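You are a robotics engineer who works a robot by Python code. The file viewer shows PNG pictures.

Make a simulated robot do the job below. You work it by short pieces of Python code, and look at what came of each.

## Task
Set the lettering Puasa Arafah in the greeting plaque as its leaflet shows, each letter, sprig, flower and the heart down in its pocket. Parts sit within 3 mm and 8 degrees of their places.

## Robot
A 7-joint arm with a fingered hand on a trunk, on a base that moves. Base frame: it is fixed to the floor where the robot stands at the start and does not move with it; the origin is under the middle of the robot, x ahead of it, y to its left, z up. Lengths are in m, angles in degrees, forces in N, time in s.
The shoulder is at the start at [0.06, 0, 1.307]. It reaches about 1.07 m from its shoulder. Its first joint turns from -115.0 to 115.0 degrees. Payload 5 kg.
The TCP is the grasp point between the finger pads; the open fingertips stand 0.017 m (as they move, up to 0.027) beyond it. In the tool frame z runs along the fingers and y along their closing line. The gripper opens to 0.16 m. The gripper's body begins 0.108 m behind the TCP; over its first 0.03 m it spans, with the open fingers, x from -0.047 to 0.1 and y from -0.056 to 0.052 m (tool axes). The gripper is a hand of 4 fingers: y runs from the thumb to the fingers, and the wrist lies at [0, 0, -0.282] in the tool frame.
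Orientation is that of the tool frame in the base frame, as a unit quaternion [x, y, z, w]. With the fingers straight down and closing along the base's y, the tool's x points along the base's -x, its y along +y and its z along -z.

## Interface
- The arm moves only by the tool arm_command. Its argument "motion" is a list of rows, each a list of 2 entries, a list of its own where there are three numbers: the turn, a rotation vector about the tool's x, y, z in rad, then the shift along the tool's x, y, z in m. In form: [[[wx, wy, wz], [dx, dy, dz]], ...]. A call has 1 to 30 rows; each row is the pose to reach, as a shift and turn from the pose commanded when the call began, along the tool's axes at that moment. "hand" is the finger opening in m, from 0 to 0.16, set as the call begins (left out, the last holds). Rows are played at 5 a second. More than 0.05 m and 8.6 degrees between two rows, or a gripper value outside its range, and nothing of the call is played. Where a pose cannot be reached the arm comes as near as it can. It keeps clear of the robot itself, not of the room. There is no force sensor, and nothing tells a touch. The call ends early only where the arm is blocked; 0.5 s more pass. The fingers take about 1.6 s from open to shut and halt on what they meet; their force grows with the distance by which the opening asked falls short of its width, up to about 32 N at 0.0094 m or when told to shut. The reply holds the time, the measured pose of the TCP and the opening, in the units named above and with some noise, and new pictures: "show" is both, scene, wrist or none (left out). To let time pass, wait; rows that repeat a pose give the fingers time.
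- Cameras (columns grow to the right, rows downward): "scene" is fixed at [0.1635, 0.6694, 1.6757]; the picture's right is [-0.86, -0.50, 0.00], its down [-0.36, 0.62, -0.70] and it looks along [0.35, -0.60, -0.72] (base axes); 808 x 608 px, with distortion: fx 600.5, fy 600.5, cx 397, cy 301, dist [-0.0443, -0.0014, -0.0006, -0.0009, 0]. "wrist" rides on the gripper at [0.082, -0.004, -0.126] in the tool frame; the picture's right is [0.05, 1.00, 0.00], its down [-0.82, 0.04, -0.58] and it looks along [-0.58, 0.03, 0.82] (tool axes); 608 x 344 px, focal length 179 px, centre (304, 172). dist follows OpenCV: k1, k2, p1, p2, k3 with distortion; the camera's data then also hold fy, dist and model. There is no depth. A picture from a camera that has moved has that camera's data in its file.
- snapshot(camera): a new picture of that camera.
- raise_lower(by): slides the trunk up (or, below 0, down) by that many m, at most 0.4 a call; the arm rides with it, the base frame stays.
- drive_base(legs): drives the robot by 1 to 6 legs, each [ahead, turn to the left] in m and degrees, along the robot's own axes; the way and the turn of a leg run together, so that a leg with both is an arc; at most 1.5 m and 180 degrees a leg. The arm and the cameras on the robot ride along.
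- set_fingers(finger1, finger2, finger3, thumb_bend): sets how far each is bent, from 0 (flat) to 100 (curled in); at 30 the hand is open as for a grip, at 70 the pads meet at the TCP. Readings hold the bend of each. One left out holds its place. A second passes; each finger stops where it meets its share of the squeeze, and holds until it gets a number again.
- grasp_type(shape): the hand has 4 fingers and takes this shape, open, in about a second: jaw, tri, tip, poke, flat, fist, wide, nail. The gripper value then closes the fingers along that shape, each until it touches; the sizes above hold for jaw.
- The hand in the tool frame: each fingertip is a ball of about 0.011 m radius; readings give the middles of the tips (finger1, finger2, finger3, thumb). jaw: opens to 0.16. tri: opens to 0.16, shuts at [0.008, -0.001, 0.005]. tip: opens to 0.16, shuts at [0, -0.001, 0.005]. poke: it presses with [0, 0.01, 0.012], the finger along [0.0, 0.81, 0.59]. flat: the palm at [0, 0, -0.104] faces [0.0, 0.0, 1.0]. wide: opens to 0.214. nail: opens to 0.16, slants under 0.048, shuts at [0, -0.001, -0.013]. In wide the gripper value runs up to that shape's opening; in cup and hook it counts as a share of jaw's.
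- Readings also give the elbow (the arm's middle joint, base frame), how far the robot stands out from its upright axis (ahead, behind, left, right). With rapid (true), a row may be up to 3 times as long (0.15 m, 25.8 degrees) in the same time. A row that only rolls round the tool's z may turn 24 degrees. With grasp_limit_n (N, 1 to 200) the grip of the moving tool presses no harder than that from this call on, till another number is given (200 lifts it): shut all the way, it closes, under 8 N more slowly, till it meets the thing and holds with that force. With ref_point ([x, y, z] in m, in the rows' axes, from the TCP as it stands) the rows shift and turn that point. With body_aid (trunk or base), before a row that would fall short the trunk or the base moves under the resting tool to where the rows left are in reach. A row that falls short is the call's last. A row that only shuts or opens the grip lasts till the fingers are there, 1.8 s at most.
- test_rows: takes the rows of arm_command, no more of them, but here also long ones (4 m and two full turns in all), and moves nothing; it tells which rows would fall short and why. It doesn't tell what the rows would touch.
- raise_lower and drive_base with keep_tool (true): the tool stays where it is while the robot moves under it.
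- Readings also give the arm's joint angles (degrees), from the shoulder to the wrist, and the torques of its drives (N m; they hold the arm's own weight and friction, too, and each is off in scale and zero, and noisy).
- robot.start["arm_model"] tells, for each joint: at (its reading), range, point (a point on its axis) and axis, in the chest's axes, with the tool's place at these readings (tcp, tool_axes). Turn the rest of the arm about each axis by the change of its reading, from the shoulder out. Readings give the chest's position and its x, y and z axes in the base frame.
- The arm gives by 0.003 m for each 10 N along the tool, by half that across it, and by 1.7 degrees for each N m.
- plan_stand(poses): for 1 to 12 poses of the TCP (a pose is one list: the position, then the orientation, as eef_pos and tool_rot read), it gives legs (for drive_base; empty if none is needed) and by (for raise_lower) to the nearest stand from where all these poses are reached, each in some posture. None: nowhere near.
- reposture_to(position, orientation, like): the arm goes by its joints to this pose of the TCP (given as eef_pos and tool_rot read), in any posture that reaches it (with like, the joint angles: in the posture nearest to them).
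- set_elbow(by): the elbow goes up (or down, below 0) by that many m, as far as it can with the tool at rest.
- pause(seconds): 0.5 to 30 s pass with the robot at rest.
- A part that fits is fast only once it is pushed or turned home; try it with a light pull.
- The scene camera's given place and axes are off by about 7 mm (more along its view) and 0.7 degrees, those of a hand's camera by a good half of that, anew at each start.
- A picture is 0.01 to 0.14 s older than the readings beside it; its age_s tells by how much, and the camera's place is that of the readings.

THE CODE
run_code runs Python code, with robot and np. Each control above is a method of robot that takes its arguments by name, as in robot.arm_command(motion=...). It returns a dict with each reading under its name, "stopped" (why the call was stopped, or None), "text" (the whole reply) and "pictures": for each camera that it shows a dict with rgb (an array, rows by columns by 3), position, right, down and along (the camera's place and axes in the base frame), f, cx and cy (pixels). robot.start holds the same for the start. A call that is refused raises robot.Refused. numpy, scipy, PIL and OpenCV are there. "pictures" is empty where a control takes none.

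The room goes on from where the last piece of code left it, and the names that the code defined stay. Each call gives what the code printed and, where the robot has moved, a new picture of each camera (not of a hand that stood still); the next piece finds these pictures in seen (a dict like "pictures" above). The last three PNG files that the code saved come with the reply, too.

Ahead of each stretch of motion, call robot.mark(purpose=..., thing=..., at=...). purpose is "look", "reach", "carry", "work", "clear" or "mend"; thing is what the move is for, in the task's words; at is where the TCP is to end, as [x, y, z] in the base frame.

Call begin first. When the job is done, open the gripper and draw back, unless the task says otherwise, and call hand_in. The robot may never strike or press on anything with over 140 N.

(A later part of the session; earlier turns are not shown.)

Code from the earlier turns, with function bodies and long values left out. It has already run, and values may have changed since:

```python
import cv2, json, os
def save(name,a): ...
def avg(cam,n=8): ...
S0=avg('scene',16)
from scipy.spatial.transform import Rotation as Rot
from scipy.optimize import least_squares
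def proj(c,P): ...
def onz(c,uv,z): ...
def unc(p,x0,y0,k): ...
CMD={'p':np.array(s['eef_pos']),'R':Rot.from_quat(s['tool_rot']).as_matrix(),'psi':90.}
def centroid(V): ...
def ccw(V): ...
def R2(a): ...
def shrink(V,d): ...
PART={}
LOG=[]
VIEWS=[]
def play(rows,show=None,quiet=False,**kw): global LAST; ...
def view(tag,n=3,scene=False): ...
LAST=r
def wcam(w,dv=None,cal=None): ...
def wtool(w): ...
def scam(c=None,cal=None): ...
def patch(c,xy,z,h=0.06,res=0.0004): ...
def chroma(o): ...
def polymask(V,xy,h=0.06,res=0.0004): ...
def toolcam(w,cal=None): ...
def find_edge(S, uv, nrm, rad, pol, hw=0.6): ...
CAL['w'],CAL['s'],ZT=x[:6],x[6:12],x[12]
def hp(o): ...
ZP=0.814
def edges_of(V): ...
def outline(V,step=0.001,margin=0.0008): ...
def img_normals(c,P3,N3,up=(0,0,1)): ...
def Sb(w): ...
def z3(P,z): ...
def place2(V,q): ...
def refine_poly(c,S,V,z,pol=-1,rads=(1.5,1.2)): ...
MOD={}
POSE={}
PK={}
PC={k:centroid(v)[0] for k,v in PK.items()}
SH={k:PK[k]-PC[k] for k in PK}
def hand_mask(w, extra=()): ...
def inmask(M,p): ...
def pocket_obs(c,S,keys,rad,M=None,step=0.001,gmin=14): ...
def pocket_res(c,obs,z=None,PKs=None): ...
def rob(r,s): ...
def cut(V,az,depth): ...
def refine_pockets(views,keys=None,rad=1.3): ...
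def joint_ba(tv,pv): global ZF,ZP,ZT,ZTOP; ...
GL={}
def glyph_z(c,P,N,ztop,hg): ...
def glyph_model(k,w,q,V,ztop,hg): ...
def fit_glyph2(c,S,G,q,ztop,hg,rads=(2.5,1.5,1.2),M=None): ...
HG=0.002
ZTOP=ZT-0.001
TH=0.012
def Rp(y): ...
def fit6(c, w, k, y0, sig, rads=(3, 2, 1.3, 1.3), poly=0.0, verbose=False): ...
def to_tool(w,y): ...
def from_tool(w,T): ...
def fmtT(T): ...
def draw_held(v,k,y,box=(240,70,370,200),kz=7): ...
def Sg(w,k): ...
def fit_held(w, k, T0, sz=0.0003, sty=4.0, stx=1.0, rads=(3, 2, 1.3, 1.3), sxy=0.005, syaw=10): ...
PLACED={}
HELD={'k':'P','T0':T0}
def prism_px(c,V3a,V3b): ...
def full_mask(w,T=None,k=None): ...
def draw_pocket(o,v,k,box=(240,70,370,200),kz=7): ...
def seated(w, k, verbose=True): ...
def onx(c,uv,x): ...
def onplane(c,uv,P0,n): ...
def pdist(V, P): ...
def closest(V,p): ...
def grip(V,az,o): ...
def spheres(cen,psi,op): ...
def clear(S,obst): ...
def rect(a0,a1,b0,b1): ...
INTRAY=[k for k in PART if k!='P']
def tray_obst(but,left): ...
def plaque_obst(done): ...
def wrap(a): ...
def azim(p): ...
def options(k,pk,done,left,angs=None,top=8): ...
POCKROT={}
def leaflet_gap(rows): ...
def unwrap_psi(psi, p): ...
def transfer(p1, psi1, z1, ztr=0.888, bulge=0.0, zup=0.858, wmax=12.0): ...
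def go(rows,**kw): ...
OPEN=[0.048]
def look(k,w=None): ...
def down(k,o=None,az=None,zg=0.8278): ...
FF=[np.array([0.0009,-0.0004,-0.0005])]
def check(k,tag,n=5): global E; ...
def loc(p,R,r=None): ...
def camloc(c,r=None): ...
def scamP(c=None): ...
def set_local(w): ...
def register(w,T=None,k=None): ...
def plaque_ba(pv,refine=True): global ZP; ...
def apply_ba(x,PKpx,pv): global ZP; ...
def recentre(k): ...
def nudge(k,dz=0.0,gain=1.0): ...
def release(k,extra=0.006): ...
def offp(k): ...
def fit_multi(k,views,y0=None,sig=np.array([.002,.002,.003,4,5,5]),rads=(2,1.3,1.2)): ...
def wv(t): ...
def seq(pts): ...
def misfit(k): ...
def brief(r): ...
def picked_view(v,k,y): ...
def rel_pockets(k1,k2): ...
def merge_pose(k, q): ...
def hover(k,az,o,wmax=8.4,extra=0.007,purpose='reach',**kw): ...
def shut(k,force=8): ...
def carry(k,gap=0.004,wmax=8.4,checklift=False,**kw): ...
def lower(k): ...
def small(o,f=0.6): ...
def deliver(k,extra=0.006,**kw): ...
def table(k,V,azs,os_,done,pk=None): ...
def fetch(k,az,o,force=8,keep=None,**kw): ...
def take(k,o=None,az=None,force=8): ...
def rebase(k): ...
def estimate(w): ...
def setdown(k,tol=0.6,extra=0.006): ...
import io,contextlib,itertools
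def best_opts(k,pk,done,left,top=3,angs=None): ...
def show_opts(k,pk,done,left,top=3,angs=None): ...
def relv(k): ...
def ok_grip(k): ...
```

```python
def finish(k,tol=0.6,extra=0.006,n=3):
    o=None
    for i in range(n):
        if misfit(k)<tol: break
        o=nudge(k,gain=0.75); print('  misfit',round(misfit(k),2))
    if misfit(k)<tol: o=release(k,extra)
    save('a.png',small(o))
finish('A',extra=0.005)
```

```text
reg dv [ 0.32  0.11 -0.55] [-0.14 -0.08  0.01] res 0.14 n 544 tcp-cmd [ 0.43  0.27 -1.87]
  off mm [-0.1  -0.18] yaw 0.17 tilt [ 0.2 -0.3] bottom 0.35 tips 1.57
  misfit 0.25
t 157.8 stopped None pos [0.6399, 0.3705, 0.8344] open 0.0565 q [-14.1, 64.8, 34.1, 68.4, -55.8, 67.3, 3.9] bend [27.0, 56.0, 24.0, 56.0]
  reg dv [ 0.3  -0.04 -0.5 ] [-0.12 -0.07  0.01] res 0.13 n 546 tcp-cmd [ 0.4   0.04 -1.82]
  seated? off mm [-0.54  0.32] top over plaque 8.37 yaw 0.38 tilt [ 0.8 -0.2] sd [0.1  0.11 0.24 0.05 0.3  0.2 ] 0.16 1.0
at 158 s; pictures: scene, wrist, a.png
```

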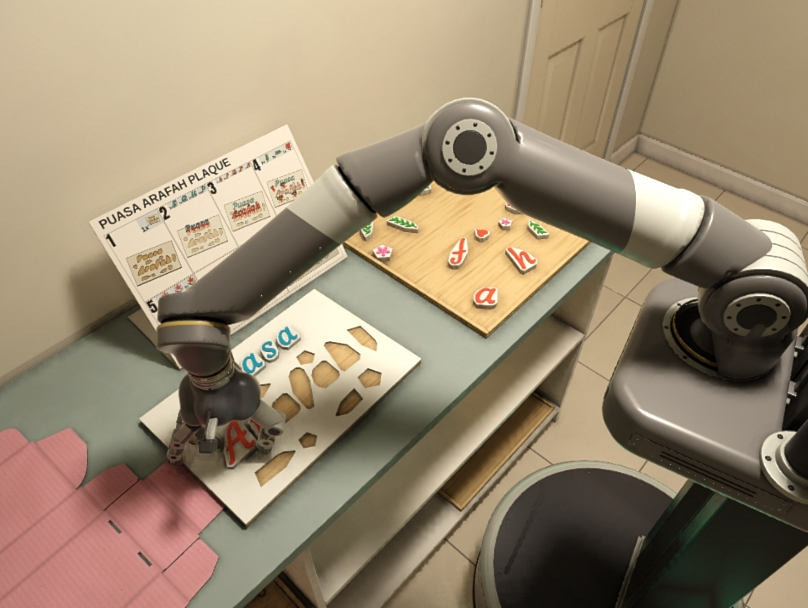

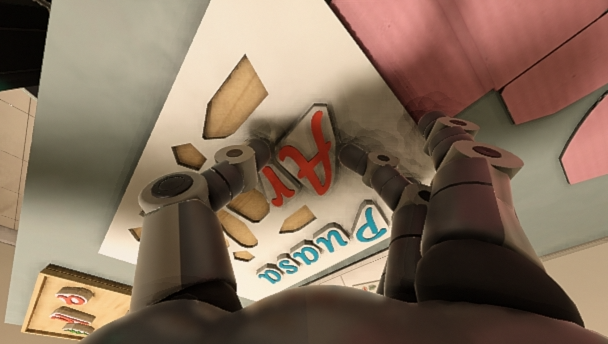

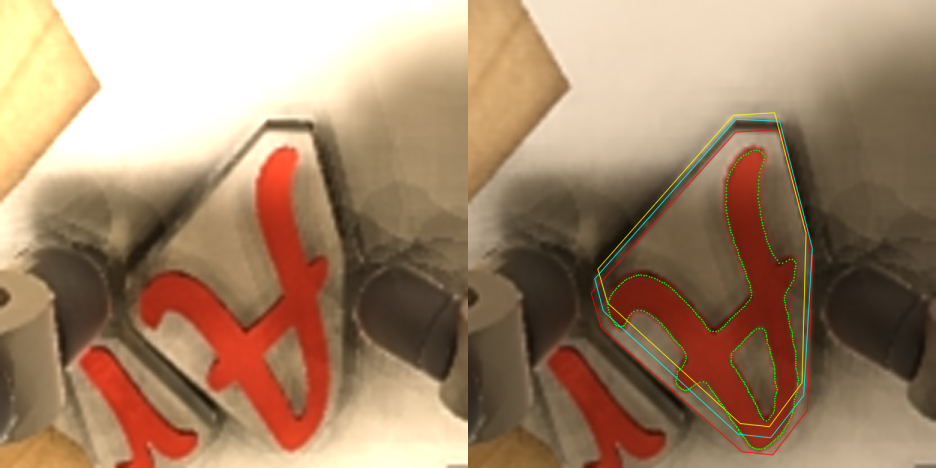

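```python
w=fetch('f',228,0.0,bulge=0.0)
sv=avg('scene',5)
for k in('r','A'): fit_multi(k,[relv(k),(scamP(sv),sv,None)])
OUT=ccw(np.array([onz(scamP(),unc(p,130,280,5),ZP)[:2] for p in[(47,692),(920,45),(1455,397),(583,1218)]]))
OUT,e=refine_poly(scamP(),Sb(S0),OUT,ZP,-1,(2,1.2,1.0)); print(OUT.round(4),edges_of(OUT)[2].round(4),e)
def out_obs(c,S,rad,M):
    P,N,I=outline(OUT,0.003,0.004); fr=(z3(P,ZP)-c['position'])@c['along']>0.05; P,N,I=P[fr],N[fr],I[fr]
    uv,n,sc=img_normals(c,z3(P,ZP),z3(N,0)); p,g,ok=find_edge(S,uv,n,rad,-1)
    ok&=(g>10)&(uv[:,0]>4)&(uv[:,0]<603)&(uv[:,1]>4)&(uv[:,1]<300)&~inmask(M,p)&(sc>150)
    return p[ok],I[ok],sc[ok]
def out_res(c,ob,V=None):
    V=OUT if V is None else V; p,I,sc=ob; X=onz(c,p,ZP)[:,:2]; return ((X-V[I])*edges_of(V)[1][I]).sum(1)*sc
pvs=[v for v in VIEWS if 'mask' in v and v['tag'].endswith(('_rel','_over'))]
obs_=[(wcam(v),out_obs(wcam(v),Sb(v),1.5,v['mask'])) for v in pvs]
O2=least_squares(lambda y:np.concatenate([rob(out_res(c,ob,y.reshape(4,2)),0.4) for c,ob in obs_]),OUT.ravel(),x_scale=1e-3).x.reshape(4,2)
print(((O2-OUT)*1e3).round(2),[round(float(np.median(np.abs(out_res(c,ob,O2)))),2) for c,ob in obs_]); OUT=O2
LOCK=np.array([.002,.002,1e-5,4,.01,.01])
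def landmarks(sv):
    with contextlib.redirect_stdout(io.StringIO()):
        for k in PLACED: PLACED[k]=fit_multi(k,[relv(k),(scamP(sv),sv,None)],sig=LOCK)
landmarks(sv)
def glyph_obs(c,w,rad,M):
    L3=[];Pp=[];Nn=[]
    for k,y in PLACED.items():
        if y is None or ((y[:3]-c['position'])@c['along'])<0.05: continue
        P,N=GL[k][0][::2],GL[k][1][::2]; R=Rp(y); Pw=z3(P,0)@R.T+y[:3]; Nw=z3(N,0)@R.T; Pw[:,2]+=glyph_z(c,Pw[:,:2],Nw[:,:2],0,HG)
        uv,nn,sc=img_normals(c,Pw,Nw); ok=(uv[:,0]>4)&(uv[:,0]<603)&(uv[:,1]>4)&(uv[:,1]<300)&~inmask(M,uv)&(sc>400)
        if ok.sum()<15: continue
        p,g,o2=find_edge(Sg(w,k),uv[ok],nn[ok],rad,+1); o2&=g>max(4,0.35*np.median(g))
        L3.append(Pw[ok][o2]); Pp.append(p[o2]); Nn.append(nn[ok][o2])
    return (np.vstack(L3),np.vstack(Pp),np.vstack(Nn)) if L3 else (np.zeros((0,3)),np.zeros((0,2)),np.zeros((0,2)))
def register(w,T=None,k=None,verbose=True):
    set_local(w); w['dv']=np.zeros(6); dv=w['dv']; keys=[q for q in PK if q not in PLACED]
    M0=hand_mask(w)
    if T is not None:
        H=np.zeros_like(M0); cv2.fillPoly(H,[np.round(prism_px(toolcam(w),z3(MOD[k],HG)@T[1].T+T[0],z3(MOD[k],-TH)@T[1].T+T[0])).astype(np.int32)],1); M0=M0|cv2.dilate(H,np.ones((5,5),np.uint8))
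    for rad in (3,2,1.5,1.3):
        c=wcam(w); M=full_mask(w,T,k); obs=pocket_obs(c,Sb(w),keys,rad,M,gmin=8); ob2=out_obs(c,Sb(w),rad,M); L3,Pp,Nn=glyph_obs(c,w,min(rad,2),M0)
        def parts(y):
            c=wcam(w,y[:6]); return (pocket_res(c,obs)-y[6] if obs else np.zeros(0)),out_res(c,ob2),((proj(c,L3)-Pp)*Nn).sum(1)+y[7]
        def rf(y):
            a,b,c_=parts(y); return np.r_[rob(a,0.25*rad)/0.45,rob(b,0.25*rad)/0.7,rob(c_,0.25*rad)/0.6,y[:6]/np.r_[[0.001]*3,[0.002]*3],y[6]/0.1,y[7]/0.2]
        so=least_squares(rf,np.r_[dv,0,0],x_scale=[1e-3]*6+[1,1]); dv=so.x[:6]; w['dv']=dv
    w['mask']=M; w['pkeys']=keys
    if verbose and w['tag'].endswith('_pre'): print('  reg',[(len(r),round(1.48*float(np.median(np.abs(r))),2)) for r in parts(so.x) if len(r)],'tcp-cmd',((wtool(w)[0]-w['cmd'][0])*1000).round(2))
for t in('A_pre','r_pre','s_pre'):
    v=[v for v in VIEWS if v['tag']==t][-1]; p0=wtool(v)[0]+wtool(v)[1]@[0,0,0.017]; kk=t.split('_')[0]; sav=dict(PLACED); order=list(PLACED)
    for q_ in order[order.index(kk):]: del PLACED[q_]
    register(v,(np.array([0,0,0.006]),np.diag([1.,-1,-1])),'A'); PLACED.update(sav); print(t,((wtool(v)[0]+wtool(v)[1]@[0,0,0.017]-p0)*1e3).round(2))
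```

```text
rows 21 leaflet gap 0.098 every row is in reach psi 390 -> 366
t 163.1 stopped None pos [0.5493, -0.2276, 0.8698] open 0.0403 q [50.5, 43.8, 32.7, 104.6, -47.0, 48.4, -17.2] bend [1.0, 60.0, 2.0, 59.0]
f pose [  0.5496  -0.2286 138.0171] vs scene mm [ 0.2 -0.7] clearance 0.35 res 0.16 0.12 n 9
  normals [  50.   72.  165. -137. -120.  -90.  -52.  -15.   23.] len [39.1 46.1 11.5 54.9 28.7 10.   6.9 11.6 11.3]
  grip ang 5.5 skew 0.8 w 33.0 m [ 6.6 10.7] open 40.1 clear (np.float64(0.049210578356813986), 'heart') spare (np.float64(0.0003159878191714271), 'sp3')
r off mm [-0.34  0.57] top 7.97 yaw 0.67 tilt [-1.2  0.2] sd [0.15 0.06 0.3  0.14 0.61 0.6 ] [205, 206]
A off mm [-0.52  0.29] top 8.34 yaw 0.37 tilt [ 0.7 -0.1] sd [0.08 0.09 0.18 0.05 0.27 0.21] [500, 501]
[[0.5496 0.465 ]
 [0.4797 0.0607]
 [0.7564 0.0128]
 [0.826  0.4172]] [0.4103 0.2807 0.4103 0.2805] 0.12965745173679757
[[ 0.11 -0.38]
 [ 0.47 -0.32]
 [-0.5  -0.31]
 [-0.07 -0.14]] [0.15, 0.11, 0.12, 0.12, 0.15, 0.13, 0.18, 0.13]
  reg [(597, 0.13), (206, 0.19), (650, 0.19)] tcp-cmd [ 0.74  0.69 -1.68]
A_pre [0.05 0.   0.07]
  reg [(1213, 0.19), (132, 0.16), (470, 0.18)] tcp-cmd [ 0.81  0.18 -1.93]
r_pre [ 0.01 -0.04 -0.07]
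  reg [(604, 0.18), (190, 0.1), (558, 0.39)] tcp-cmd [ 0.88  0.7  -0.65]
s_pre [0.03 0.   0.13]
at 163 s; pictures: scene, wrist, a.png
```

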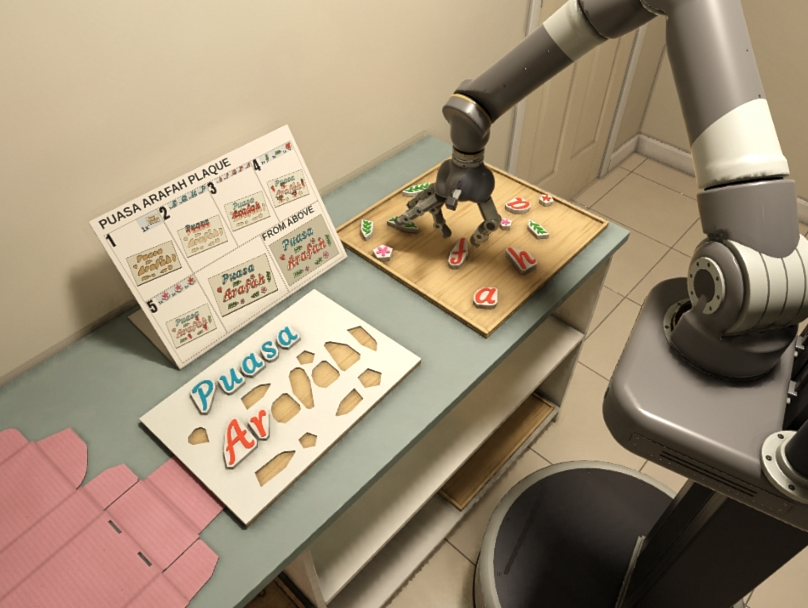

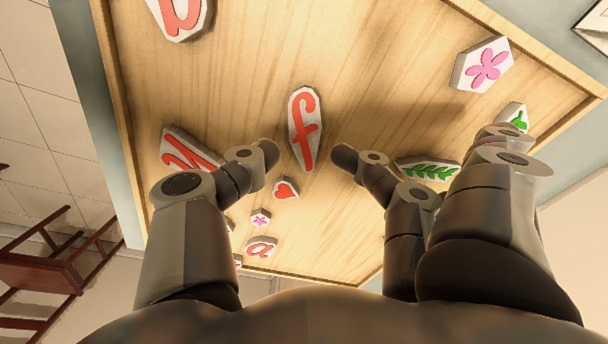

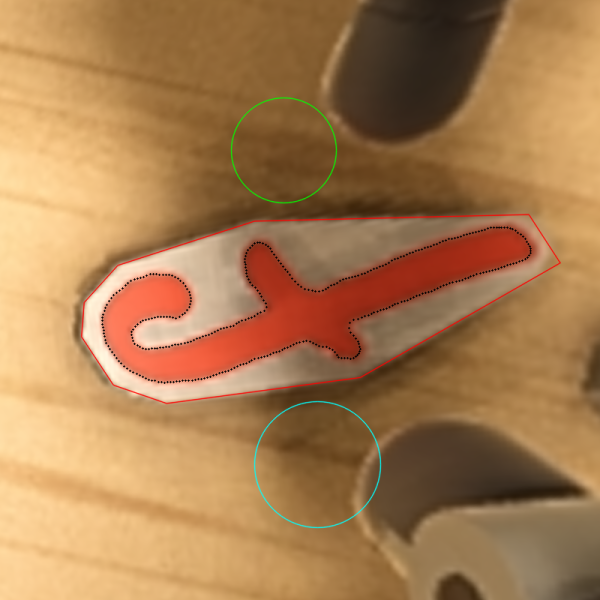

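```python
def setdown(k,tol=0.6,extra=0.006):
    o=lower(k); print('  misfit',round(misfit(k),2))
    for i in range(4):
        if misfit(k)<tol: break
        o=nudge(k,gain=0.75); print('  misfit',round(misfit(k),2))
    if misfit(k)<tol: o=release(k,extra)
    return o
def picked_view(v,k,y): return draw_held(v,k,y,box=(230,60,380,210),kz=5)
FF[0]=np.array([0.0007,0.0004,-0.0011])
if take('f',az=227) and ok_grip('f'):
    rebase('f'); deliver('f',checklift=True)
```

```text
grip ang 3.8 w 33.0 m [ 7.1 11.2]
t 164.7 stopped None pos [0.5501, -0.2276, 0.8268] open 0.0403 q [48.1, 48.1, 29.5, 103.9, -48.2, 43.9, -13.3] bend [1.0, 60.0, 2.0, 59.0]
  at grip in tool mm [0.02 0.17 6.23] yaw 43.03 tilt(x,y) [-0.05  0.06] moved mm [ 0.58  0.86 -0.09] 0.06 res 0.18 1.0
  pinch now: ang 3.7 skew 0.1 m [ 7.1 11.2], off-centre -0.2 mm
t 166.0 stopped None pos [0.5501, -0.2276, 0.8268] open 0.0309 q [48.1, 48.1, 29.5, 103.9, -48.2, 43.9, -13.3] bend [11.0, 64.0, 11.0, 62.0]
  shut: width 33.0 reads 0.0309 tips [-0.0005, 0.0231, 0.0056] [0.0001, -0.0284, 0.004] 
   d mm [-0.06 -0.69 -0.18] deg [-0.63 -0.08 -0.09] sd [0.11 0.02 0.22 0.58 0.23 0.05] res 0.14 ok 1.00
  rebased 398 of 394 d mm [-0.13 -0.7  -0.  ] deg [-0.   -0.   -0.07] sd [0.04 0.02 0.01 0.01 0.01 0.05] res 0.16 ok 1.00
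rows 29 leaflet gap 0.103 every row is in reach psi 365 -> 227
  lifted, opening 0.0309
t 172.6 stopped None pos [0.6297, 0.2216, 0.8371] open 0.0293 q [-17.8, 49.9, 5.0, 88.8, -18.6, 48.3, 145.7] bend [27.0, 63.0, 27.0, 62.0]
  reg [(933, 0.19), (172, 0.22), (488, 0.42)] tcp-cmd [ 0.79  1.   -1.05]
  held d mm [-0.    1.01  0.41] deg [ 0.96  0.13 -0.14] sd [0.12 0.02 0.22 0.58 0.23 0.05] res 0.18 ok 1.00
  off mm [-0.42 -0.19] yaw 0.41 tilt [ 0.1 -0.9] bottom 3.6 tips 5.23
  off mm [-0.58 -0.09] yaw -0.1 tilt [ 0. -1.] bottom 0.35 tips 1.95
  misfit 0.51
t 174.7 stopped None pos [0.6301, 0.2232, 0.8342] open 0.0371 q [-18.0, 50.2, 4.8, 88.6, -18.4, 48.1, 146.2] bend [6.0, 60.0, 5.0, 60.0]
  seated? off mm [-0.33  0.04] top over plaque 7.46 yaw 0.41 tilt [ 0.5 -0.1] sd [0.11 0.09 0.29 0.05 0.54 0.44] 0.16 1.0
at 175 s; pictures: scene, wrist, b.png, a.png
```

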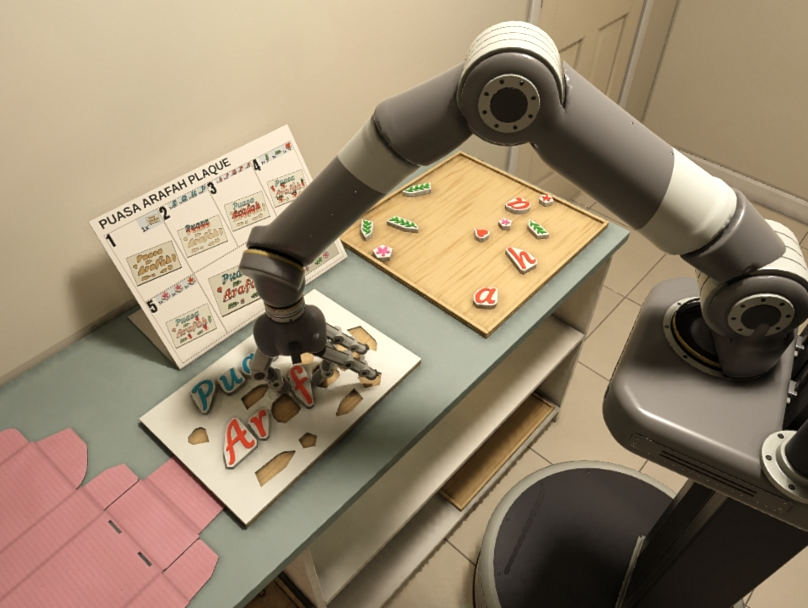

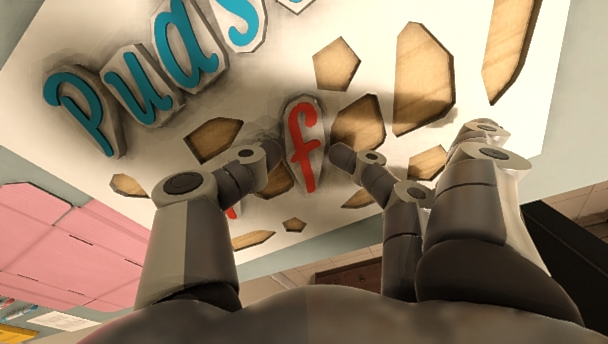

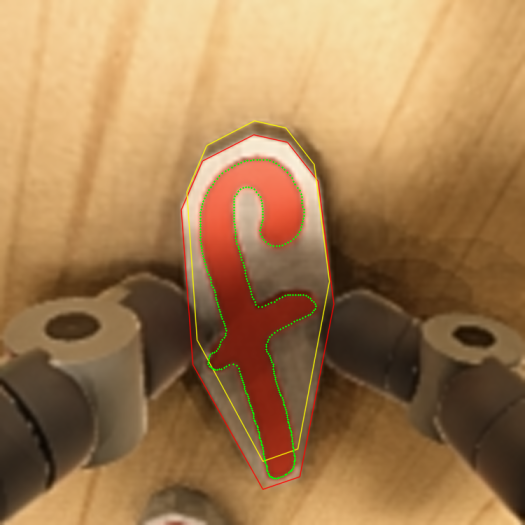

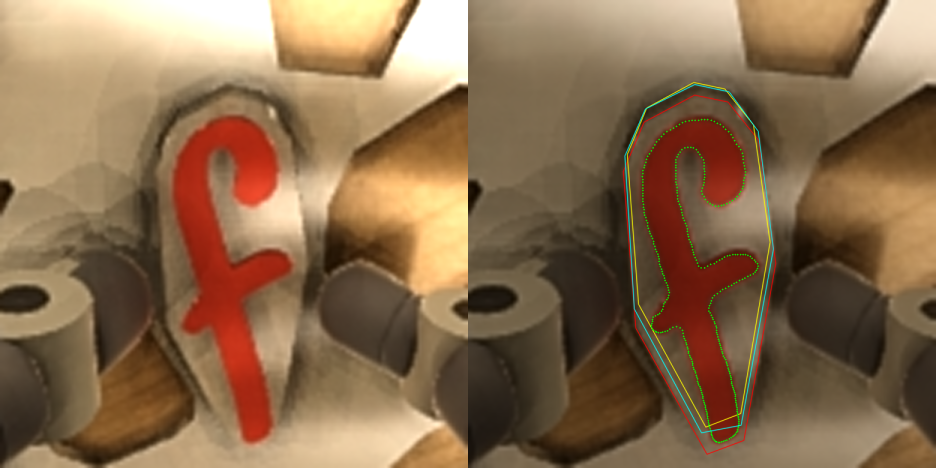

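```python
def fit_ok(k): return np.linalg.norm(POSE[k][:2]-PART[k][:2])<0.0025 and abs(POSE[k][2]-PART[k][2])<4
def tune(k,daz=4,do=0.002):
    # best pinch near the planned one, on the measured outline
    best=None; q=POSE[k]; V=ccw(MOD[k]); to=tray_obst(k,INTRAY); po=plaque_obst(list(PLACED)); sy=HELD.get('sym',0)
    for az in np.arange(-daz,daz+0.1,1)+HELD['az']:
        for o_ in np.arange(-do,do+1e-6,0.001)+HELD['o']:
            g=grip(V,az,o_)
            if not g: continue
            c1=clear(spheres(q[:2]+R2(q[2])@g['cen'],az+q[2],OPEN[0])[0],to)[0]; c2=clear(spheres(PC[k]+R2(sy)@g['cen'],az+sy,g['w']+0.005)[0],po)[0]
            J=g['ang']+abs(o_-HELD['o'])*300+abs(az-HELD['az'])*0.1+max(0,0.002-c1)*3000+max(0,0.002-c2)*3000
            if best is None or J<best[0]: best=(J,az,o_,g['ang'],c1,c2)
    print('  tuned az %.0f o %.1f ang %.1f clear %.1f/%.1f'%(best[1],best[2]*1e3,best[3],best[4]*1e3,best[5]*1e3)); HELD['az'],HELD['o']=best[1:3]
w=fetch('h',250,0.0); os.replace('a.png','c.png')
landmarks(avg('scene',4))
if fit_ok('h'):
    tune('h')
    if take('h') and ok_grip('h'): rebase('h'); deliver('h',checklift=True)
```

```text
rows 20 leaflet gap 0.168 every row is in reach psi 226 -> 238
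t 179.7 stopped None pos [0.4264, -0.2791, 0.8711] open 0.0498 q [42.4, 31.6, 5.7, 119.4, -15.1, 34.2, 81.4] bend [2.0, 58.0, 1.0, 58.0]
h pose [  0.4258  -0.2787 -10.6837] vs scene mm [-0.4 -0.8] clearance 0.3 res 0.25 0.18 n 8
  normals [ 168. -149. -102.  -74.  -34.    8.   62.   95.] len [37.5 11.3 34.7 34.5  7.1  8.6 66.6  8.8]
  grip ang 7.9 skew 0.4 w 41.9 m [15.7 24.7] open 49.1 clear (np.float64(0.03846658866627417), 'sp1') spare (np.float64(-0.006520323171943902), 'sp1')
  tuned az 250 o 0.0 ang 7.9 clear 38.5/26.9
  grip ang 7.9 w 41.9 m [15.7 24.7]
t 181.0 stopped None pos [0.4257, -0.2814, 0.8272] open 0.0498 q [42.7, 37.2, 6.1, 118.9, -16.5, 28.4, 84.0] bend [2.0, 58.0, 1.0, 58.0]
  at grip in tool mm [-0.11 -1.58  6.28] yaw 19.93 tilt(x,y) [-0.16  0.11] moved mm [ 0.19 -0.73 -0.19] -0.1 res 0.23 1.0
  pinch now: ang 8.0 skew 0.4 m [15.6 24.8], off-centre 0.0 mm
t 182.5 stopped None pos [0.4255, -0.2815, 0.8272] open 0.0387 q [42.7, 37.2, 6.1, 118.9, -16.4, 28.4, 84.0] bend [15.0, 61.0, 15.0, 60.0]
  shut: width 41.9 reads 0.0387 tips [-0.0001, 0.0294, 0.0061] [0.0, -0.031, 0.0045] 
   d mm [-0.02  0.34 -0.33] deg [0.04 0.26 0.09] sd [0.13 0.03 0.23 0.35 0.28 0.07] res 0.24 ok 0.99
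  rebased 386 of 381 d mm [-0.2   0.35 -0.  ] deg [-0.    0.    0.08] sd [0.05 0.03 0.01 0.01 0.01 0.07] res 0.24 ok 0.99
rows 21 leaflet gap 0.16 every row is in reach psi 239 -> 250
  lifted, opening 0.0387
t 187.6 stopped None pos [0.6097, 0.1239, 0.8354] open 0.0387 q [-5.8, 45.2, 9.1, 99.5, -22.0, 41.6, 120.4] bend [27.0, 61.0, 28.0, 60.0]
  reg [(768, 0.16), (151, 0.2), (669, 0.41)] tcp-cmd [ 0.87  1.05 -0.44]
  held d mm [ 0.26  0.04 -0.12] deg [-0.82  0.14 -0.03] sd [0.12 0.03 0.22 0.34 0.26 0.07] res 0.12 ok 1.00
  off mm [0.49 0.2 ] yaw 0.07 tilt [-1.3 -0.3] bottom 4.09 tips 5.28
  off mm [-0.15 -0.98] yaw 0.07 tilt [-1.1 -0.3] bottom 0.99 tips 2.23
  misfit 1.01
  off mm [-0.37  0.01] yaw 0.06 tilt [-1.2 -0.3] bottom 0.81 tips 2.0
  misfit 0.39
t 190.2 stopped None pos [0.6087, 0.1239, 0.832] open 0.0474 q [-5.8, 45.4, 9.0, 99.7, -21.9, 41.1, 120.6] bend [5.0, 58.0, 5.0, 58.0]
  seated? off mm [0.13 0.15] top over plaque 8.93 yaw -0.64 tilt [ 0.5 -1.7] sd [0.16 0.05 0.34 0.06 0.31 0.33] 0.17 0.99
at 190 s; pictures: scene, wrist, c.png, b.png, a.png
```

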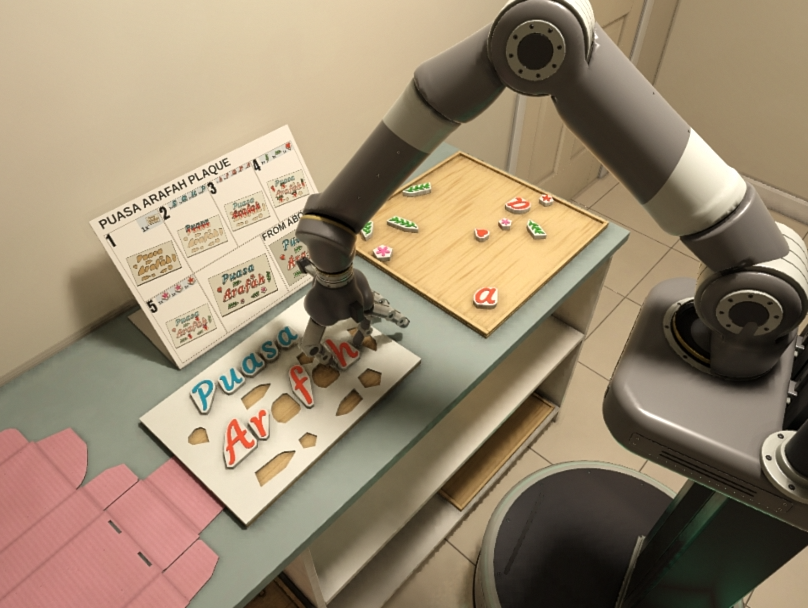

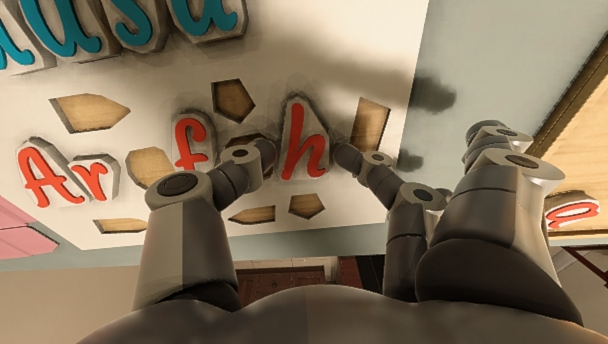

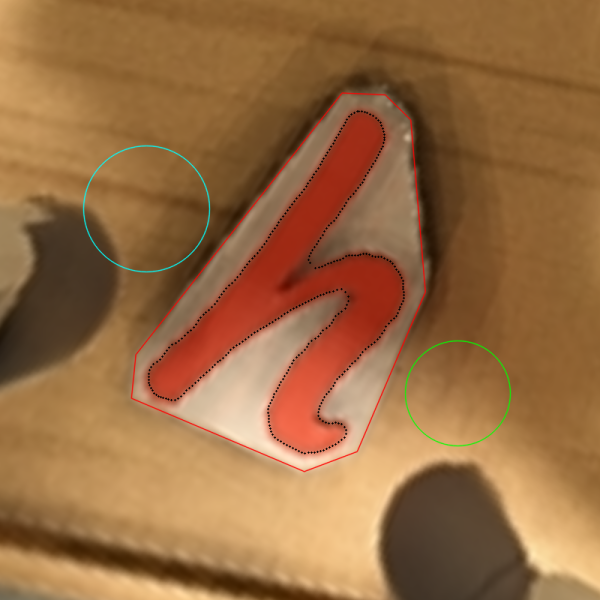

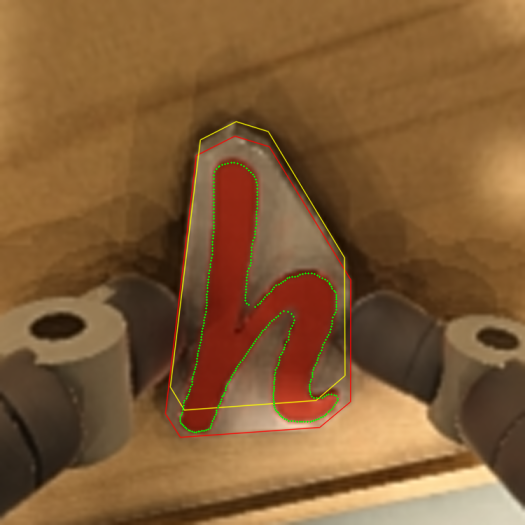

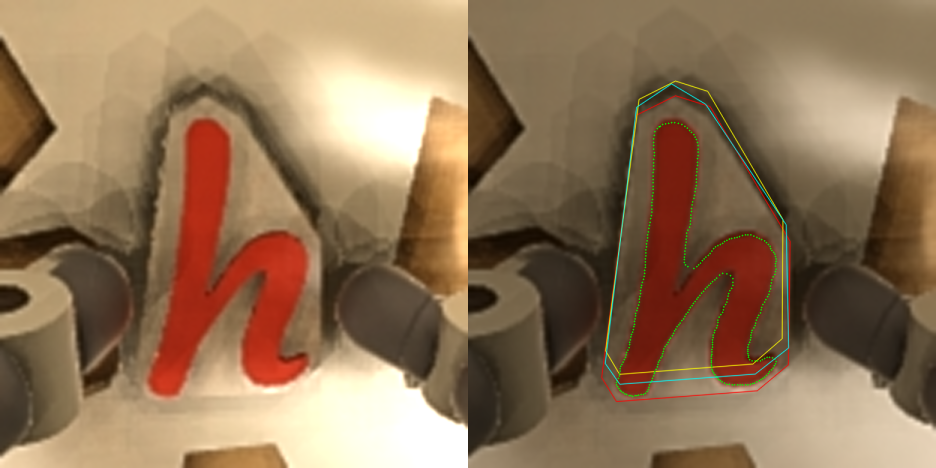

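```python
sv=avg('scene',6)
fit_multi('h',[relv('h'),(scamP(sv),sv,None)])
vh=relv('h')[1]
for k in('f','A','r'): fit_multi(k,[relv(k),wv(vh),(scamP(sv),sv,None)])
def relocate(k,sv,da=25):
    # shift of a tray part against the first scene picture, by its colours
    xy=PART0[k][:2]; A=patch(scam(S0),xy,ZT,0.06); B=patch(scam(sv),xy,ZT,0.06); FA,FB=chroma(np.maximum(A,0)),chroma(np.maximum(B,0))
    M=polymask(place2(shrink(SH[k],0.001),PART0[k]),xy).astype(np.float32); best=None; m=35
    for a in np.arange(-da,da+0.1,1.0):
        Rm=cv2.getRotationMatrix2D((149.5,149.5),a,1); T=cv2.warpAffine(FA,Rm,(300,300)); Mm=cv2.warpAffine(M,Rm,(300,300))
        rr=np.nan_to_num(cv2.matchTemplate(FB,T[m:-m,m:-m],cv2.TM_CCOEFF_NORMED,mask=Mm[m:-m,m:-m]),posinf=0); _,mx,_,lc=cv2.minMaxLoc(rr)
        if best is None or mx>best[0]: best=(mx,a,lc)
    d=np.array([m-best[2][1],m-best[2][0]])*0.0004; return np.r_[xy+d,PART0[k][2]+best[1]],best[0]
PART0={k:PART[k].copy() for k in INTRAY}
for k in INTRAY:
    q,sc_=relocate(k,sv); print(k,((q-PART0[k])*[1e3,1e3,1]).round(1),round(sc_,2))
    if sc_>0.9: PART[k]=q
```

```text
h off mm [-0.34  0.29] top 7.86 yaw -0.62 tilt [ 0.2 -0.4] sd [0.06 0.03 0.12 0.07 0.34 0.24] [378, 379]
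f off mm [-0.2  -0.09] top 7.81 yaw 0.4 tilt [-0.4  0.3] sd [0.03 0.03 0.07 0.05 0.35 0.27] [394, 174, 394]
A off mm [-0.36  0.16] top 8.06 yaw 0.4 tilt [0.1 0. ] sd [0.02 0.02 0.02 0.05 0.08 0.08] [500, 493, 501]
r off mm [-0.36  0.58] top 8.02 yaw 0.77 tilt [-0.3  0.1] sd [0.04 0.03 0.04 0.11 0.25 0.22] [205, 204, 206]
heart [0. 0. 0.] 1.0
a3 [0. 0. 0.] 1.0
a4 [-0.4  1.2  0. ] 0.99
flr [0. 0. 0.] 1.0
fls [0. 0. 0.] 1.0
flb [0. 0. 0.] 1.0
sp1 [ 3.6  1.6 -7. ] 0.99
sp4 [-1.6  0.4 -6. ] 0.89
sp2 [0. 0. 0.] 1.0
sp3 [0. 0. 0.] 1.0
at 190 s; pictures: none, as the robot has not moved
```

```python
PART['sp4']=relocate('sp4',sv)[0]
done=list(PLACED)
show_opts('a4','a4',done,INTRAY,2); show_opts('a4','a3',done,INTRAY,2); show_opts('a3','a3',done,INTRAY,2); show_opts('a3','a4',done,INTRAY,2)
done2=done+['a3','a4']; left2=[k for k in INTRAY if k not in('a3','a4')]
for a,b in(('sp1','sp4'),('sp2','sp3')):
    best=None
    for a0 in range(-180,180,10):
        P,N,I=outline(SH[a],0.002,0.001); t,n,L=edges_of(SH[b])
        r=least_squares(lambda y:((place2(P,y)[:,None,:]-SH[b][None])*n).sum(2).max(1)*1000,[0,0,a0],x_scale=[1e-3,1e-3,1])
        if best is None or r.cost<best.cost: best=r
    print(a,b,best.x.round(4),np.sqrt(np.mean(best.fun**2)).round(2)); POCKROT[(a,b)]=wrap(best.x[2]); POCKROT[(b,a)]=-wrap(best.x[2])
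for k,pk in(('sp1','sp1'),('sp4','sp1'),('sp1','sp4'),('sp4','sp4'),('sp2','sp2'),('sp3','sp2'),('sp2','sp3'),('sp3','sp3'),('heart','heart')):
    show_opts(k,pk,done2,left2,3); print()
```

```text
a4>a4 c3.3 a94 az171 o0 ang3 w48 m13/8 rel -49>152 clr 11fls 4f -2rim 50
  a4>a4 c4.8 a94 az351 o0 ang4 w48 m7/13 rel 130>-27 clr 7fls 6f 7fls -5a2
  a4>a3 c2.0 a94 az171 o0 ang3 w48 m13/8 rel -49>145 clr 11fls 13f -2rim 50
  a4>a3 c4.8 a94 az351 o0 ang4 w48 m7/13 rel 130>-34 clr 7fls 11f 7fls -5u
  a3>a3 c0.9 a-54 az171 o0 ang4 w48 m13/6 rel 136>145 clr 13rim 13f 15rim 50
  a3>a3 c3.8 a-54 az132 o0 ang7 w61 m0/1 rel 97>106 clr 7rim 1f 17rim 25A
  a3>a4 c2.1 a-54 az168 o0 ang6 w48 m15/8 rel 133>149 clr 14rim 6f 16rim 50
  a3>a4 c2.2 a-54 az309 o0 ang2 w61 m4/0 rel -85>-69 clr 6rim 1h 6rim 3a2
sp1 sp4 [ -0.       0.     184.0096] 0.08
sp2 sp3 [ 0.     -0.     96.3364] 0.13
  sp1>sp1 c7.2 a59 az246 o6 ang6 w58 m0/3 rel -9>-137 clr 34fls 4f 1flr -5a4
  sp1>sp1 c10.2 a59 az336 o-6 ang19 w28 m0/7 rel 80>-47 clr 6fls -1a1 3heart 6a1
  sp1>sp1 c11.2 a59 az66 o-6 ang5 w58 m2/0 rel 170>42 clr 32fls 5f 5rim -5P

  sp4>sp1 c8.1 a30 az72 o6 ang5 w58 m0/4 rel 117>-135 clr 2rim 5f 9rim -5a4
  sp4>sp1 c8.3 a30 az261 o-2 ang14 w59 m13/0 rel -53>53 clr 2rim 7f 12rim -1P
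  sp4>sp1 c10.0 a30 az174 o0 ang1 w26 m10/8 rel -140>-33 clr 11rim -5u -9sp3 3P

  sp1>sp4 c1.7 a59 az348 o0 ang4 w26 m8/8 rel 92>148 clr 17fls 11a4 -2heart 50
  sp1>sp4 c3.7 a59 az249 o6 ang6 w58 m0/4 rel -6>48 clr 31fls 29f 6flr 6a3
  sp1>sp4 c4.0 a59 az171 o0 ang3 w26 m7/9 rel -84>-28 clr 19fls 9a4 16rim -5f

  sp4>sp4 c3.0 a30 az174 o0 ang1 w26 m10/8 rel -140>150 clr 11rim 11a4 -9sp3 50
  sp4>sp4 c3.6 a30 az354 o0 ang1 w26 m8/10 rel 39>-29 clr 11rim 9a4 13rim -5f
  sp4>sp4 c3.9 a30 az72 o6 ang5 w58 m0/4 rel 117>47 clr 2rim 28f 9rim 4a3

  sp2>sp2 c12.7 a-108 az63 o-10 ang13 w27 m23/20 rel -14>55 clr 1rim -1h 16rim -5a4
  sp2>sp2 c13.6 a-108 az162 o0 ang21 w74 m0/8 rel 83>154 clr -2rim 30h 8rim 50
  sp2>sp2 c14.1 a-108 az348 o6 ang10 w78 m0/0 rel -90>-20 clr -3rim 29h 16rim 34a2

  sp3>sp2 c4.4 a-76 az66 o-6 ang7 w72 m4/0 rel 12>-37 clr 27rim 25h -2rim 50
  sp3>sp2 c9.9 a-76 az249 o4 ang11 w72 m0/8 rel -165>145 clr 29sp4 26h 45heart 50
  sp3>sp2 c10.3 a-76 az336 o10 ang18 w27 m22/21 rel -78>-127 clr 24sp4 -2h 5sp2 50

  sp2>sp3 c5.7 a-108 az69 o-10 ang2 w27 m22/18 rel -8>129 clr 0rim 5A 24rim 50
  sp2>sp3 c13.0 a-108 az162 o0 ang21 w74 m0/8 rel 83>-137 clr -2rim 31A 8rim 2f
  sp2>sp3 c14.6 a-108 az348 o6 ang10 w78 m0/0 rel -90>48 clr -3rim 37a3 16rim 49A

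  sp3>sp3 c0.5 a-76 az165 o0 ang2 w27 m12/17 rel 110>129 clr 35flb 5A -9flb 50
  sp3>sp3 c3.4 a-76 az345 o0 ang2 w27 m17/12 rel -69>-50 clr 38sp4 5A 3sp2 -5r
  sp3>sp3 c4.2 a-76 az66 o-6 ang7 w72 m4/0 rel 12>31 clr 27rim 18A -2rim 20A

  heart>heart c1.3 a164 az93 o-2 ang1 w33 m4/3 rel -69>62 clr 7fls 3P 9sp1 50
  heart>heart c2.2 a164 az51 o0 ang6 w30 m4/11 rel -111>20 clr 13fls 5A -2sp1 50
  heart>heart c2.4 a164 az141 o0 ang7 w31 m12/4 rel -21>110 clr 34fls 3P 47fls 12A
at 190 s; pictures: none, as the robot has not moved
```

```python
def shut(k,force=8):
    t,R=HELD['T0']; Vt=ccw((z3(MOD[k],0)@R.T+t)[:,:2]); cen=centroid(Vt)[0]; gg=grip(Vt-cen,90,cen[0]); t=t-[0,(gg['cen']+cen)[1]+0.0001,0]; HELD['T0']=(t,R)
    global LAST
    OPEN[0]=0; r=robot.set_fingers(finger1=0,finger3=0,finger2=70,thumb_bend=70); LAST=r; brief(r); assert not r['stopped']
    v=view(k+'_shut',n=4); T,txt=fit_held(v,k,HELD['T0']); HELD['T']=T; HELD['shut']=v
    print('  shut: width',round(gg['w']*1e3,1),'reads',r['opening'],'tips',r['fingertips'],'\n  ',txt)
    wcam(v); return v,from_tool(v,T)
w=fetch('a4',171,0.0); os.replace('a.png','c.png')
landmarks(avg('scene',4))
if fit_ok('a4'):
    tune('a4'); take('a4')
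```

```text
rows 21 leaflet gap 0.16 every row is in reach psi 250 -> 265
t 195.4 stopped None pos [0.5077, -0.4505, 0.8726] open 0.0551 q [53.7, 49.9, 12.5, 83.1, -27.4, 56.7, 42.5] bend [1.0, 56.0, 1.0, 56.0]
a4 pose [ 0.5059 -0.4512 87.3744] vs scene mm [-0.4 -0.1] clearance 0.29 res 0.18 0.13 n 9
  normals [ 112.  166. -141. -104.  -57.   -7.   28.   52.   78.] len [11.4 32.4 12.8 35.9  6.6 24.9 14.1 17.2 13.1]
  grip ang 5.8 skew 0.6 w 48.3 m [11.1  6.1] open 55.3 clear (np.float64(0.011374368588112473), 'fls') spare (np.float64(-0.00036664347140173345), 'rim')
at 195 s; pictures: scene, wrist, c.png
```

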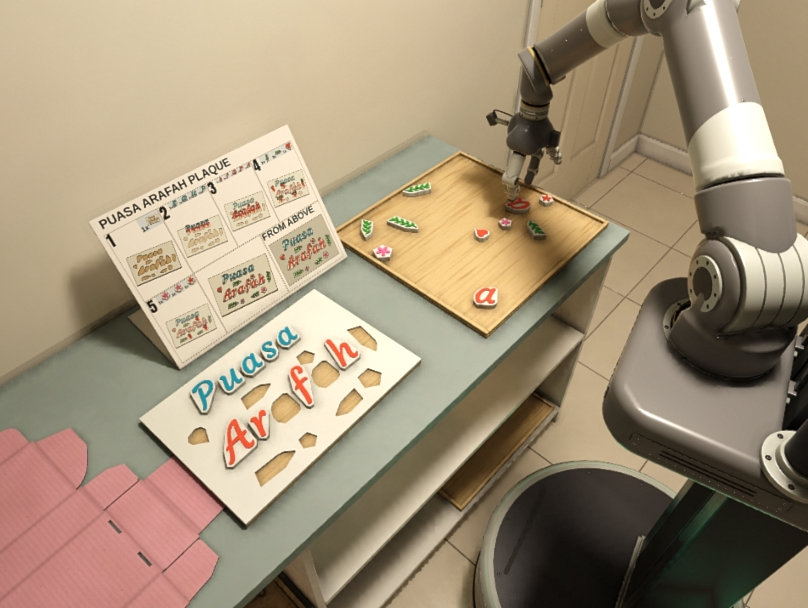

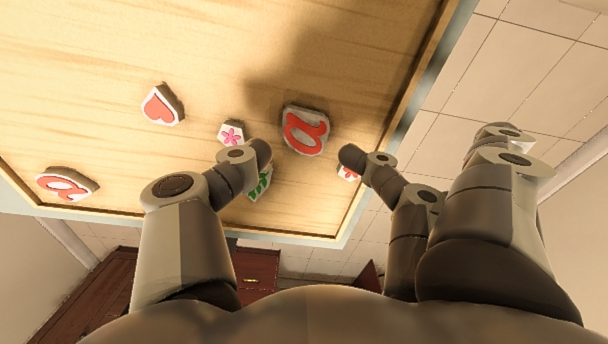

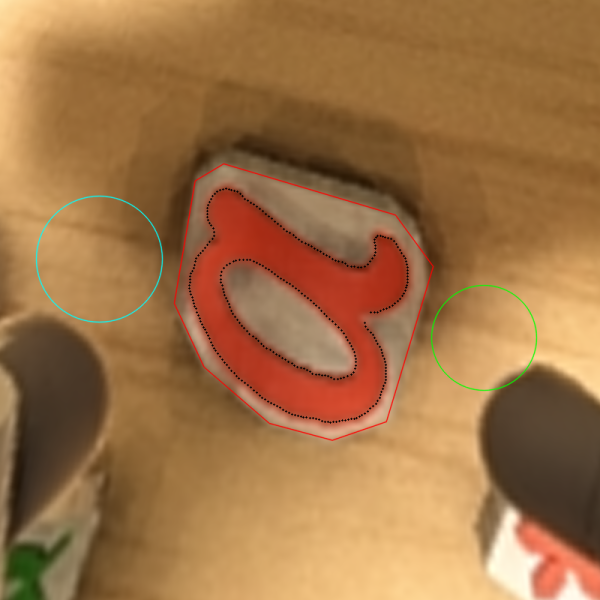

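```python
tune('a4'); take('a4')
```

```text
tuned az 170 o 0.0 ang 4.3 clear 11.5/5.0
  grip ang 4.3 w 48.3 m [11.7  6.8]
t 196.7 stopped None pos [0.5047, -0.4514, 0.8271] open 0.0551 q [52.0, 53.8, 9.9, 83.0, -24.7, 51.4, 51.0] bend [1.0, 56.0, 1.0, 56.0]
  at grip in tool mm [-0.21  0.49  6.44] yaw 99.69 tilt(x,y) [ 0.12 -0.2 ] moved mm [-0.67 -0.42 -0.19] -0.18 res 0.19 1.0
  pinch now: ang 4.8 skew 0.3 m [11.3  6.8], off-centre -0.1 mm
t 198.0 stopped None pos [0.5058, -0.4503, 0.8295] open 0.1505 q [52.0, 53.5, 9.9, 83.1, -24.7, 51.6, 51.0] bend [0.0, 57.0, 0.0, 63.0]
  shut: width 48.3 reads 0.1505 tips [[0.0296, 0.1267, -0.0174], [0.0001, 0.0336, 0.0089], [-0.0302, 0.125, -0.0154], [0.0, -0.0339, 0.0076]] 
   d mm [0.52 1.33 0.91] deg [0.47 1.62 0.3 ] sd [0.13 0.04 0.22 0.39 0.3  0.2 ] res 0.21 ok 0.99
at 198 s; pictures: scene, wrist, b.png
```

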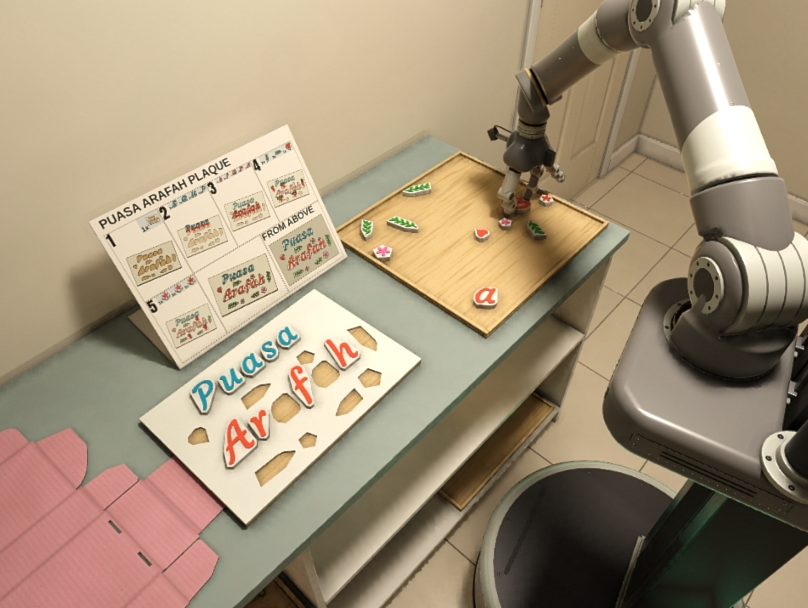

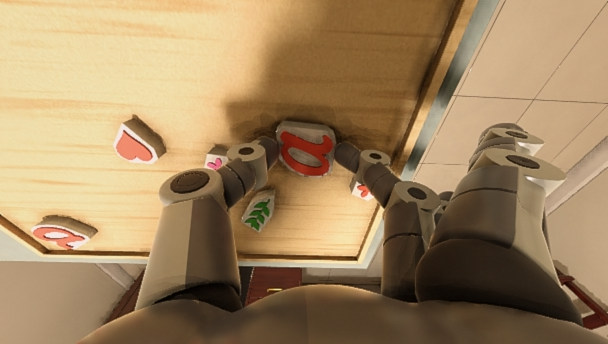

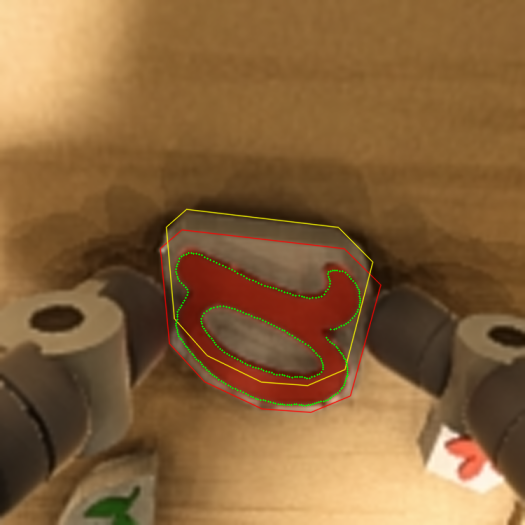

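```python
def shut(k,force=8,flat=False,recentre=True):
    global LAST
    if recentre:
        t,R=HELD['T0']; Vt=ccw((z3(MOD[k],0)@R.T+t)[:,:2]); cen=centroid(Vt)[0]; gg=grip(Vt-cen,90,cen[0]); t=t-[0,(gg['cen']+cen)[1]+0.0001,0]; HELD['T0']=(t,R)
    OPEN[0]=0; r=play([list(CMD['p'])+[CMD['psi']]],hand=0.0,grasp_limit_n=force); assert not r['stopped']
    v=view(k+'_shut',n=4); T,txt=fit_held(v,k,HELD['T0']); HELD['T']=T; HELD['shut']=v
    print('  shut: width',round(HELD['g']['w']*1e3,1),'reads',r['opening'],'tips',r['fingertips'][1],r['fingertips'][3],'\n  ',txt)
    wcam(v); return v,from_tool(v,T)
v,y=shut('a4',recentre=False)
r=robot.set_fingers(finger1=0,finger3=0); LAST=r; brief(r); print(r['fingertips'])
v2=view('a4_flat',n=4); wcam(v2); T,txt=fit_held(v2,'a4',HELD['T0']); print(txt)
save('b.png',np.hstack([picked_view(v,'a4',y),picked_view(v2,'a4',from_tool(v2,T))])[100:600])
```

```text
t 198.9 stopped None pos [0.5056, -0.4514, 0.8283] open 0.0322 q [51.9, 53.6, 9.8, 83.2, -24.8, 51.3, 51.2] bend [12.0, 58.0, 15.0, 63.0]
  shut: width 48.3 reads 0.0322 tips [0.0002, 0.0346, 0.0075] [0.0001, -0.0309, 0.0064] 
   d mm [0.15 3.13 0.08] deg [1.17 0.95 0.16] sd [0.13 0.05 0.22 0.37 0.29 0.19] res 0.19 ok 0.98
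t 199.8 stopped None pos [0.5057, -0.4511, 0.8282] open 0.1375 q [51.9, 53.6, 9.8, 83.2, -24.8, 51.4, 51.2] bend [8.0, 57.0, 14.0, 63.0]
[[0.0307, 0.1176, -0.0088], [0.0009, 0.0354, 0.0087], [-0.0297, 0.1099, -0.0029], [0.0001, -0.0309, 0.0064]]
d mm [0.14 3.51 0.05] deg [1.13 1.11 0.32] sd [0.13 0.04 0.22 0.36 0.3  0.19] res 0.16 ok 0.99
at 200 s; pictures: scene, wrist, b.png
```

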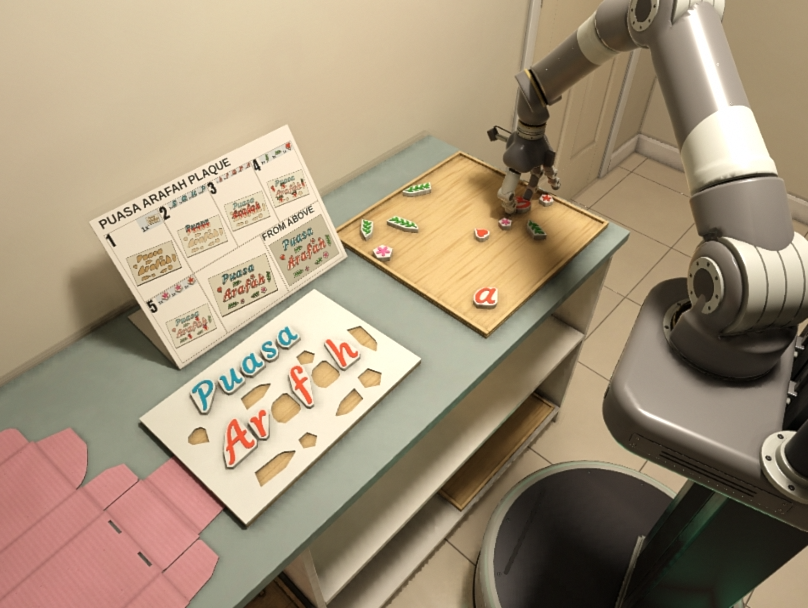

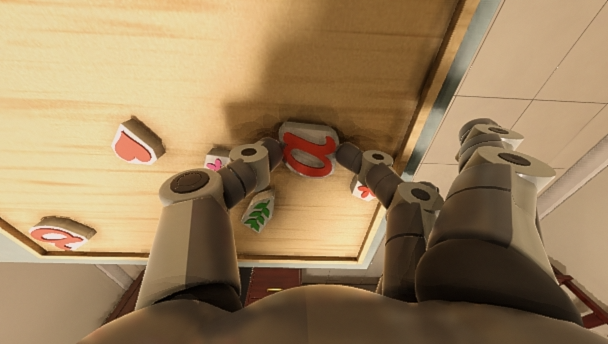

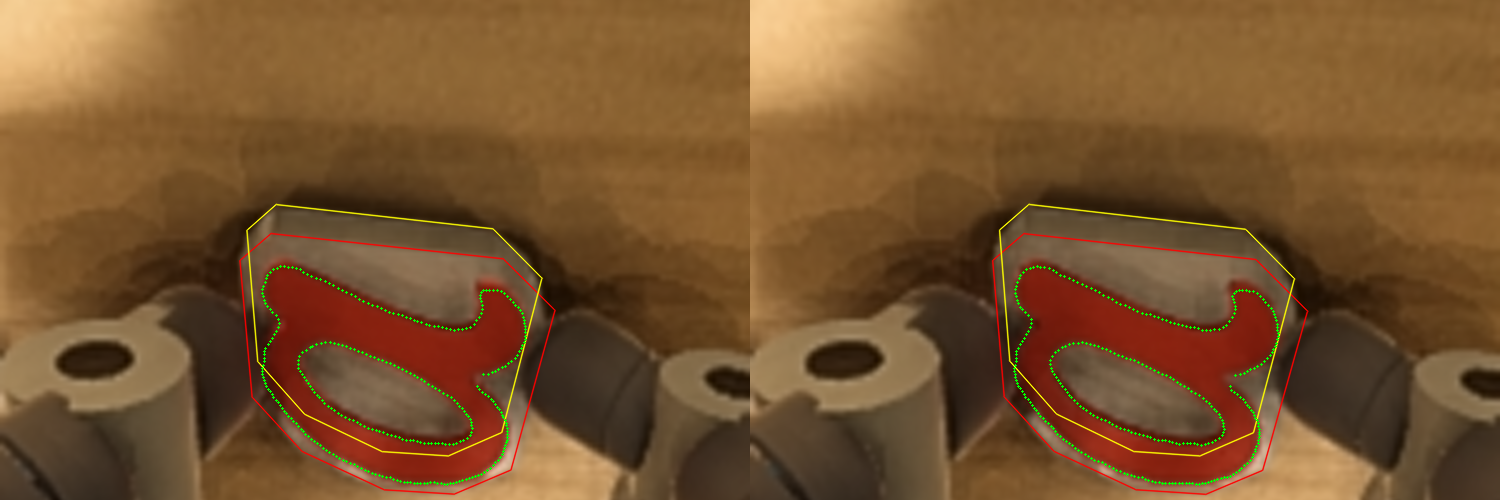

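```python
print(r['shape'],[l[0]['shape'] for l in LOG[-2:]])
robot.mark(purpose='mend',thing='red letter a',at=CMD['p'].tolist())
OPEN[0]=0.058; r=play([list(CMD['p'])+[CMD['psi']]],hand=0.058); print(r['shape'],r['fingertips'])
v=view('a4_down',n=4); c=wcam(v); q=POSE['a4']
y,sd,e,fr=fit6(c,v,'a4',np.r_[q[:2]+[0,-0.002],ZTOP,q[2],0,0],np.array([.01,.01,0.0003,10,.01,.01]),rads=(4,3,2,1.3,1.3)); HELD['T0']=to_tool(v,y); print(fmtT(HELD['T0']),e,fr)
save('b.png',picked_view(v,'a4',y))
```

```text
fingers ['tip', 'tip']
t 201.6 stopped None pos [0.5061, -0.4505, 0.8279] open 0.0591 q [52.0, 53.7, 9.9, 83.1, -24.7, 51.4, 51.1] bend [2.0, 55.0, 3.0, 55.0]
tip [[0.0302, 0.1238, -0.0156], [-0.0007, 0.0393, 0.0061], [-0.0299, 0.1213, -0.0115], [0.0005, -0.0418, 0.0043]]
in tool mm [-0.28  4.06  6.57] yaw 99.57 tilt(x,y) [ 0.29 -0.12] 0.19184600617607797 1.0
at 202 s; pictures: scene, wrist, b.png
```

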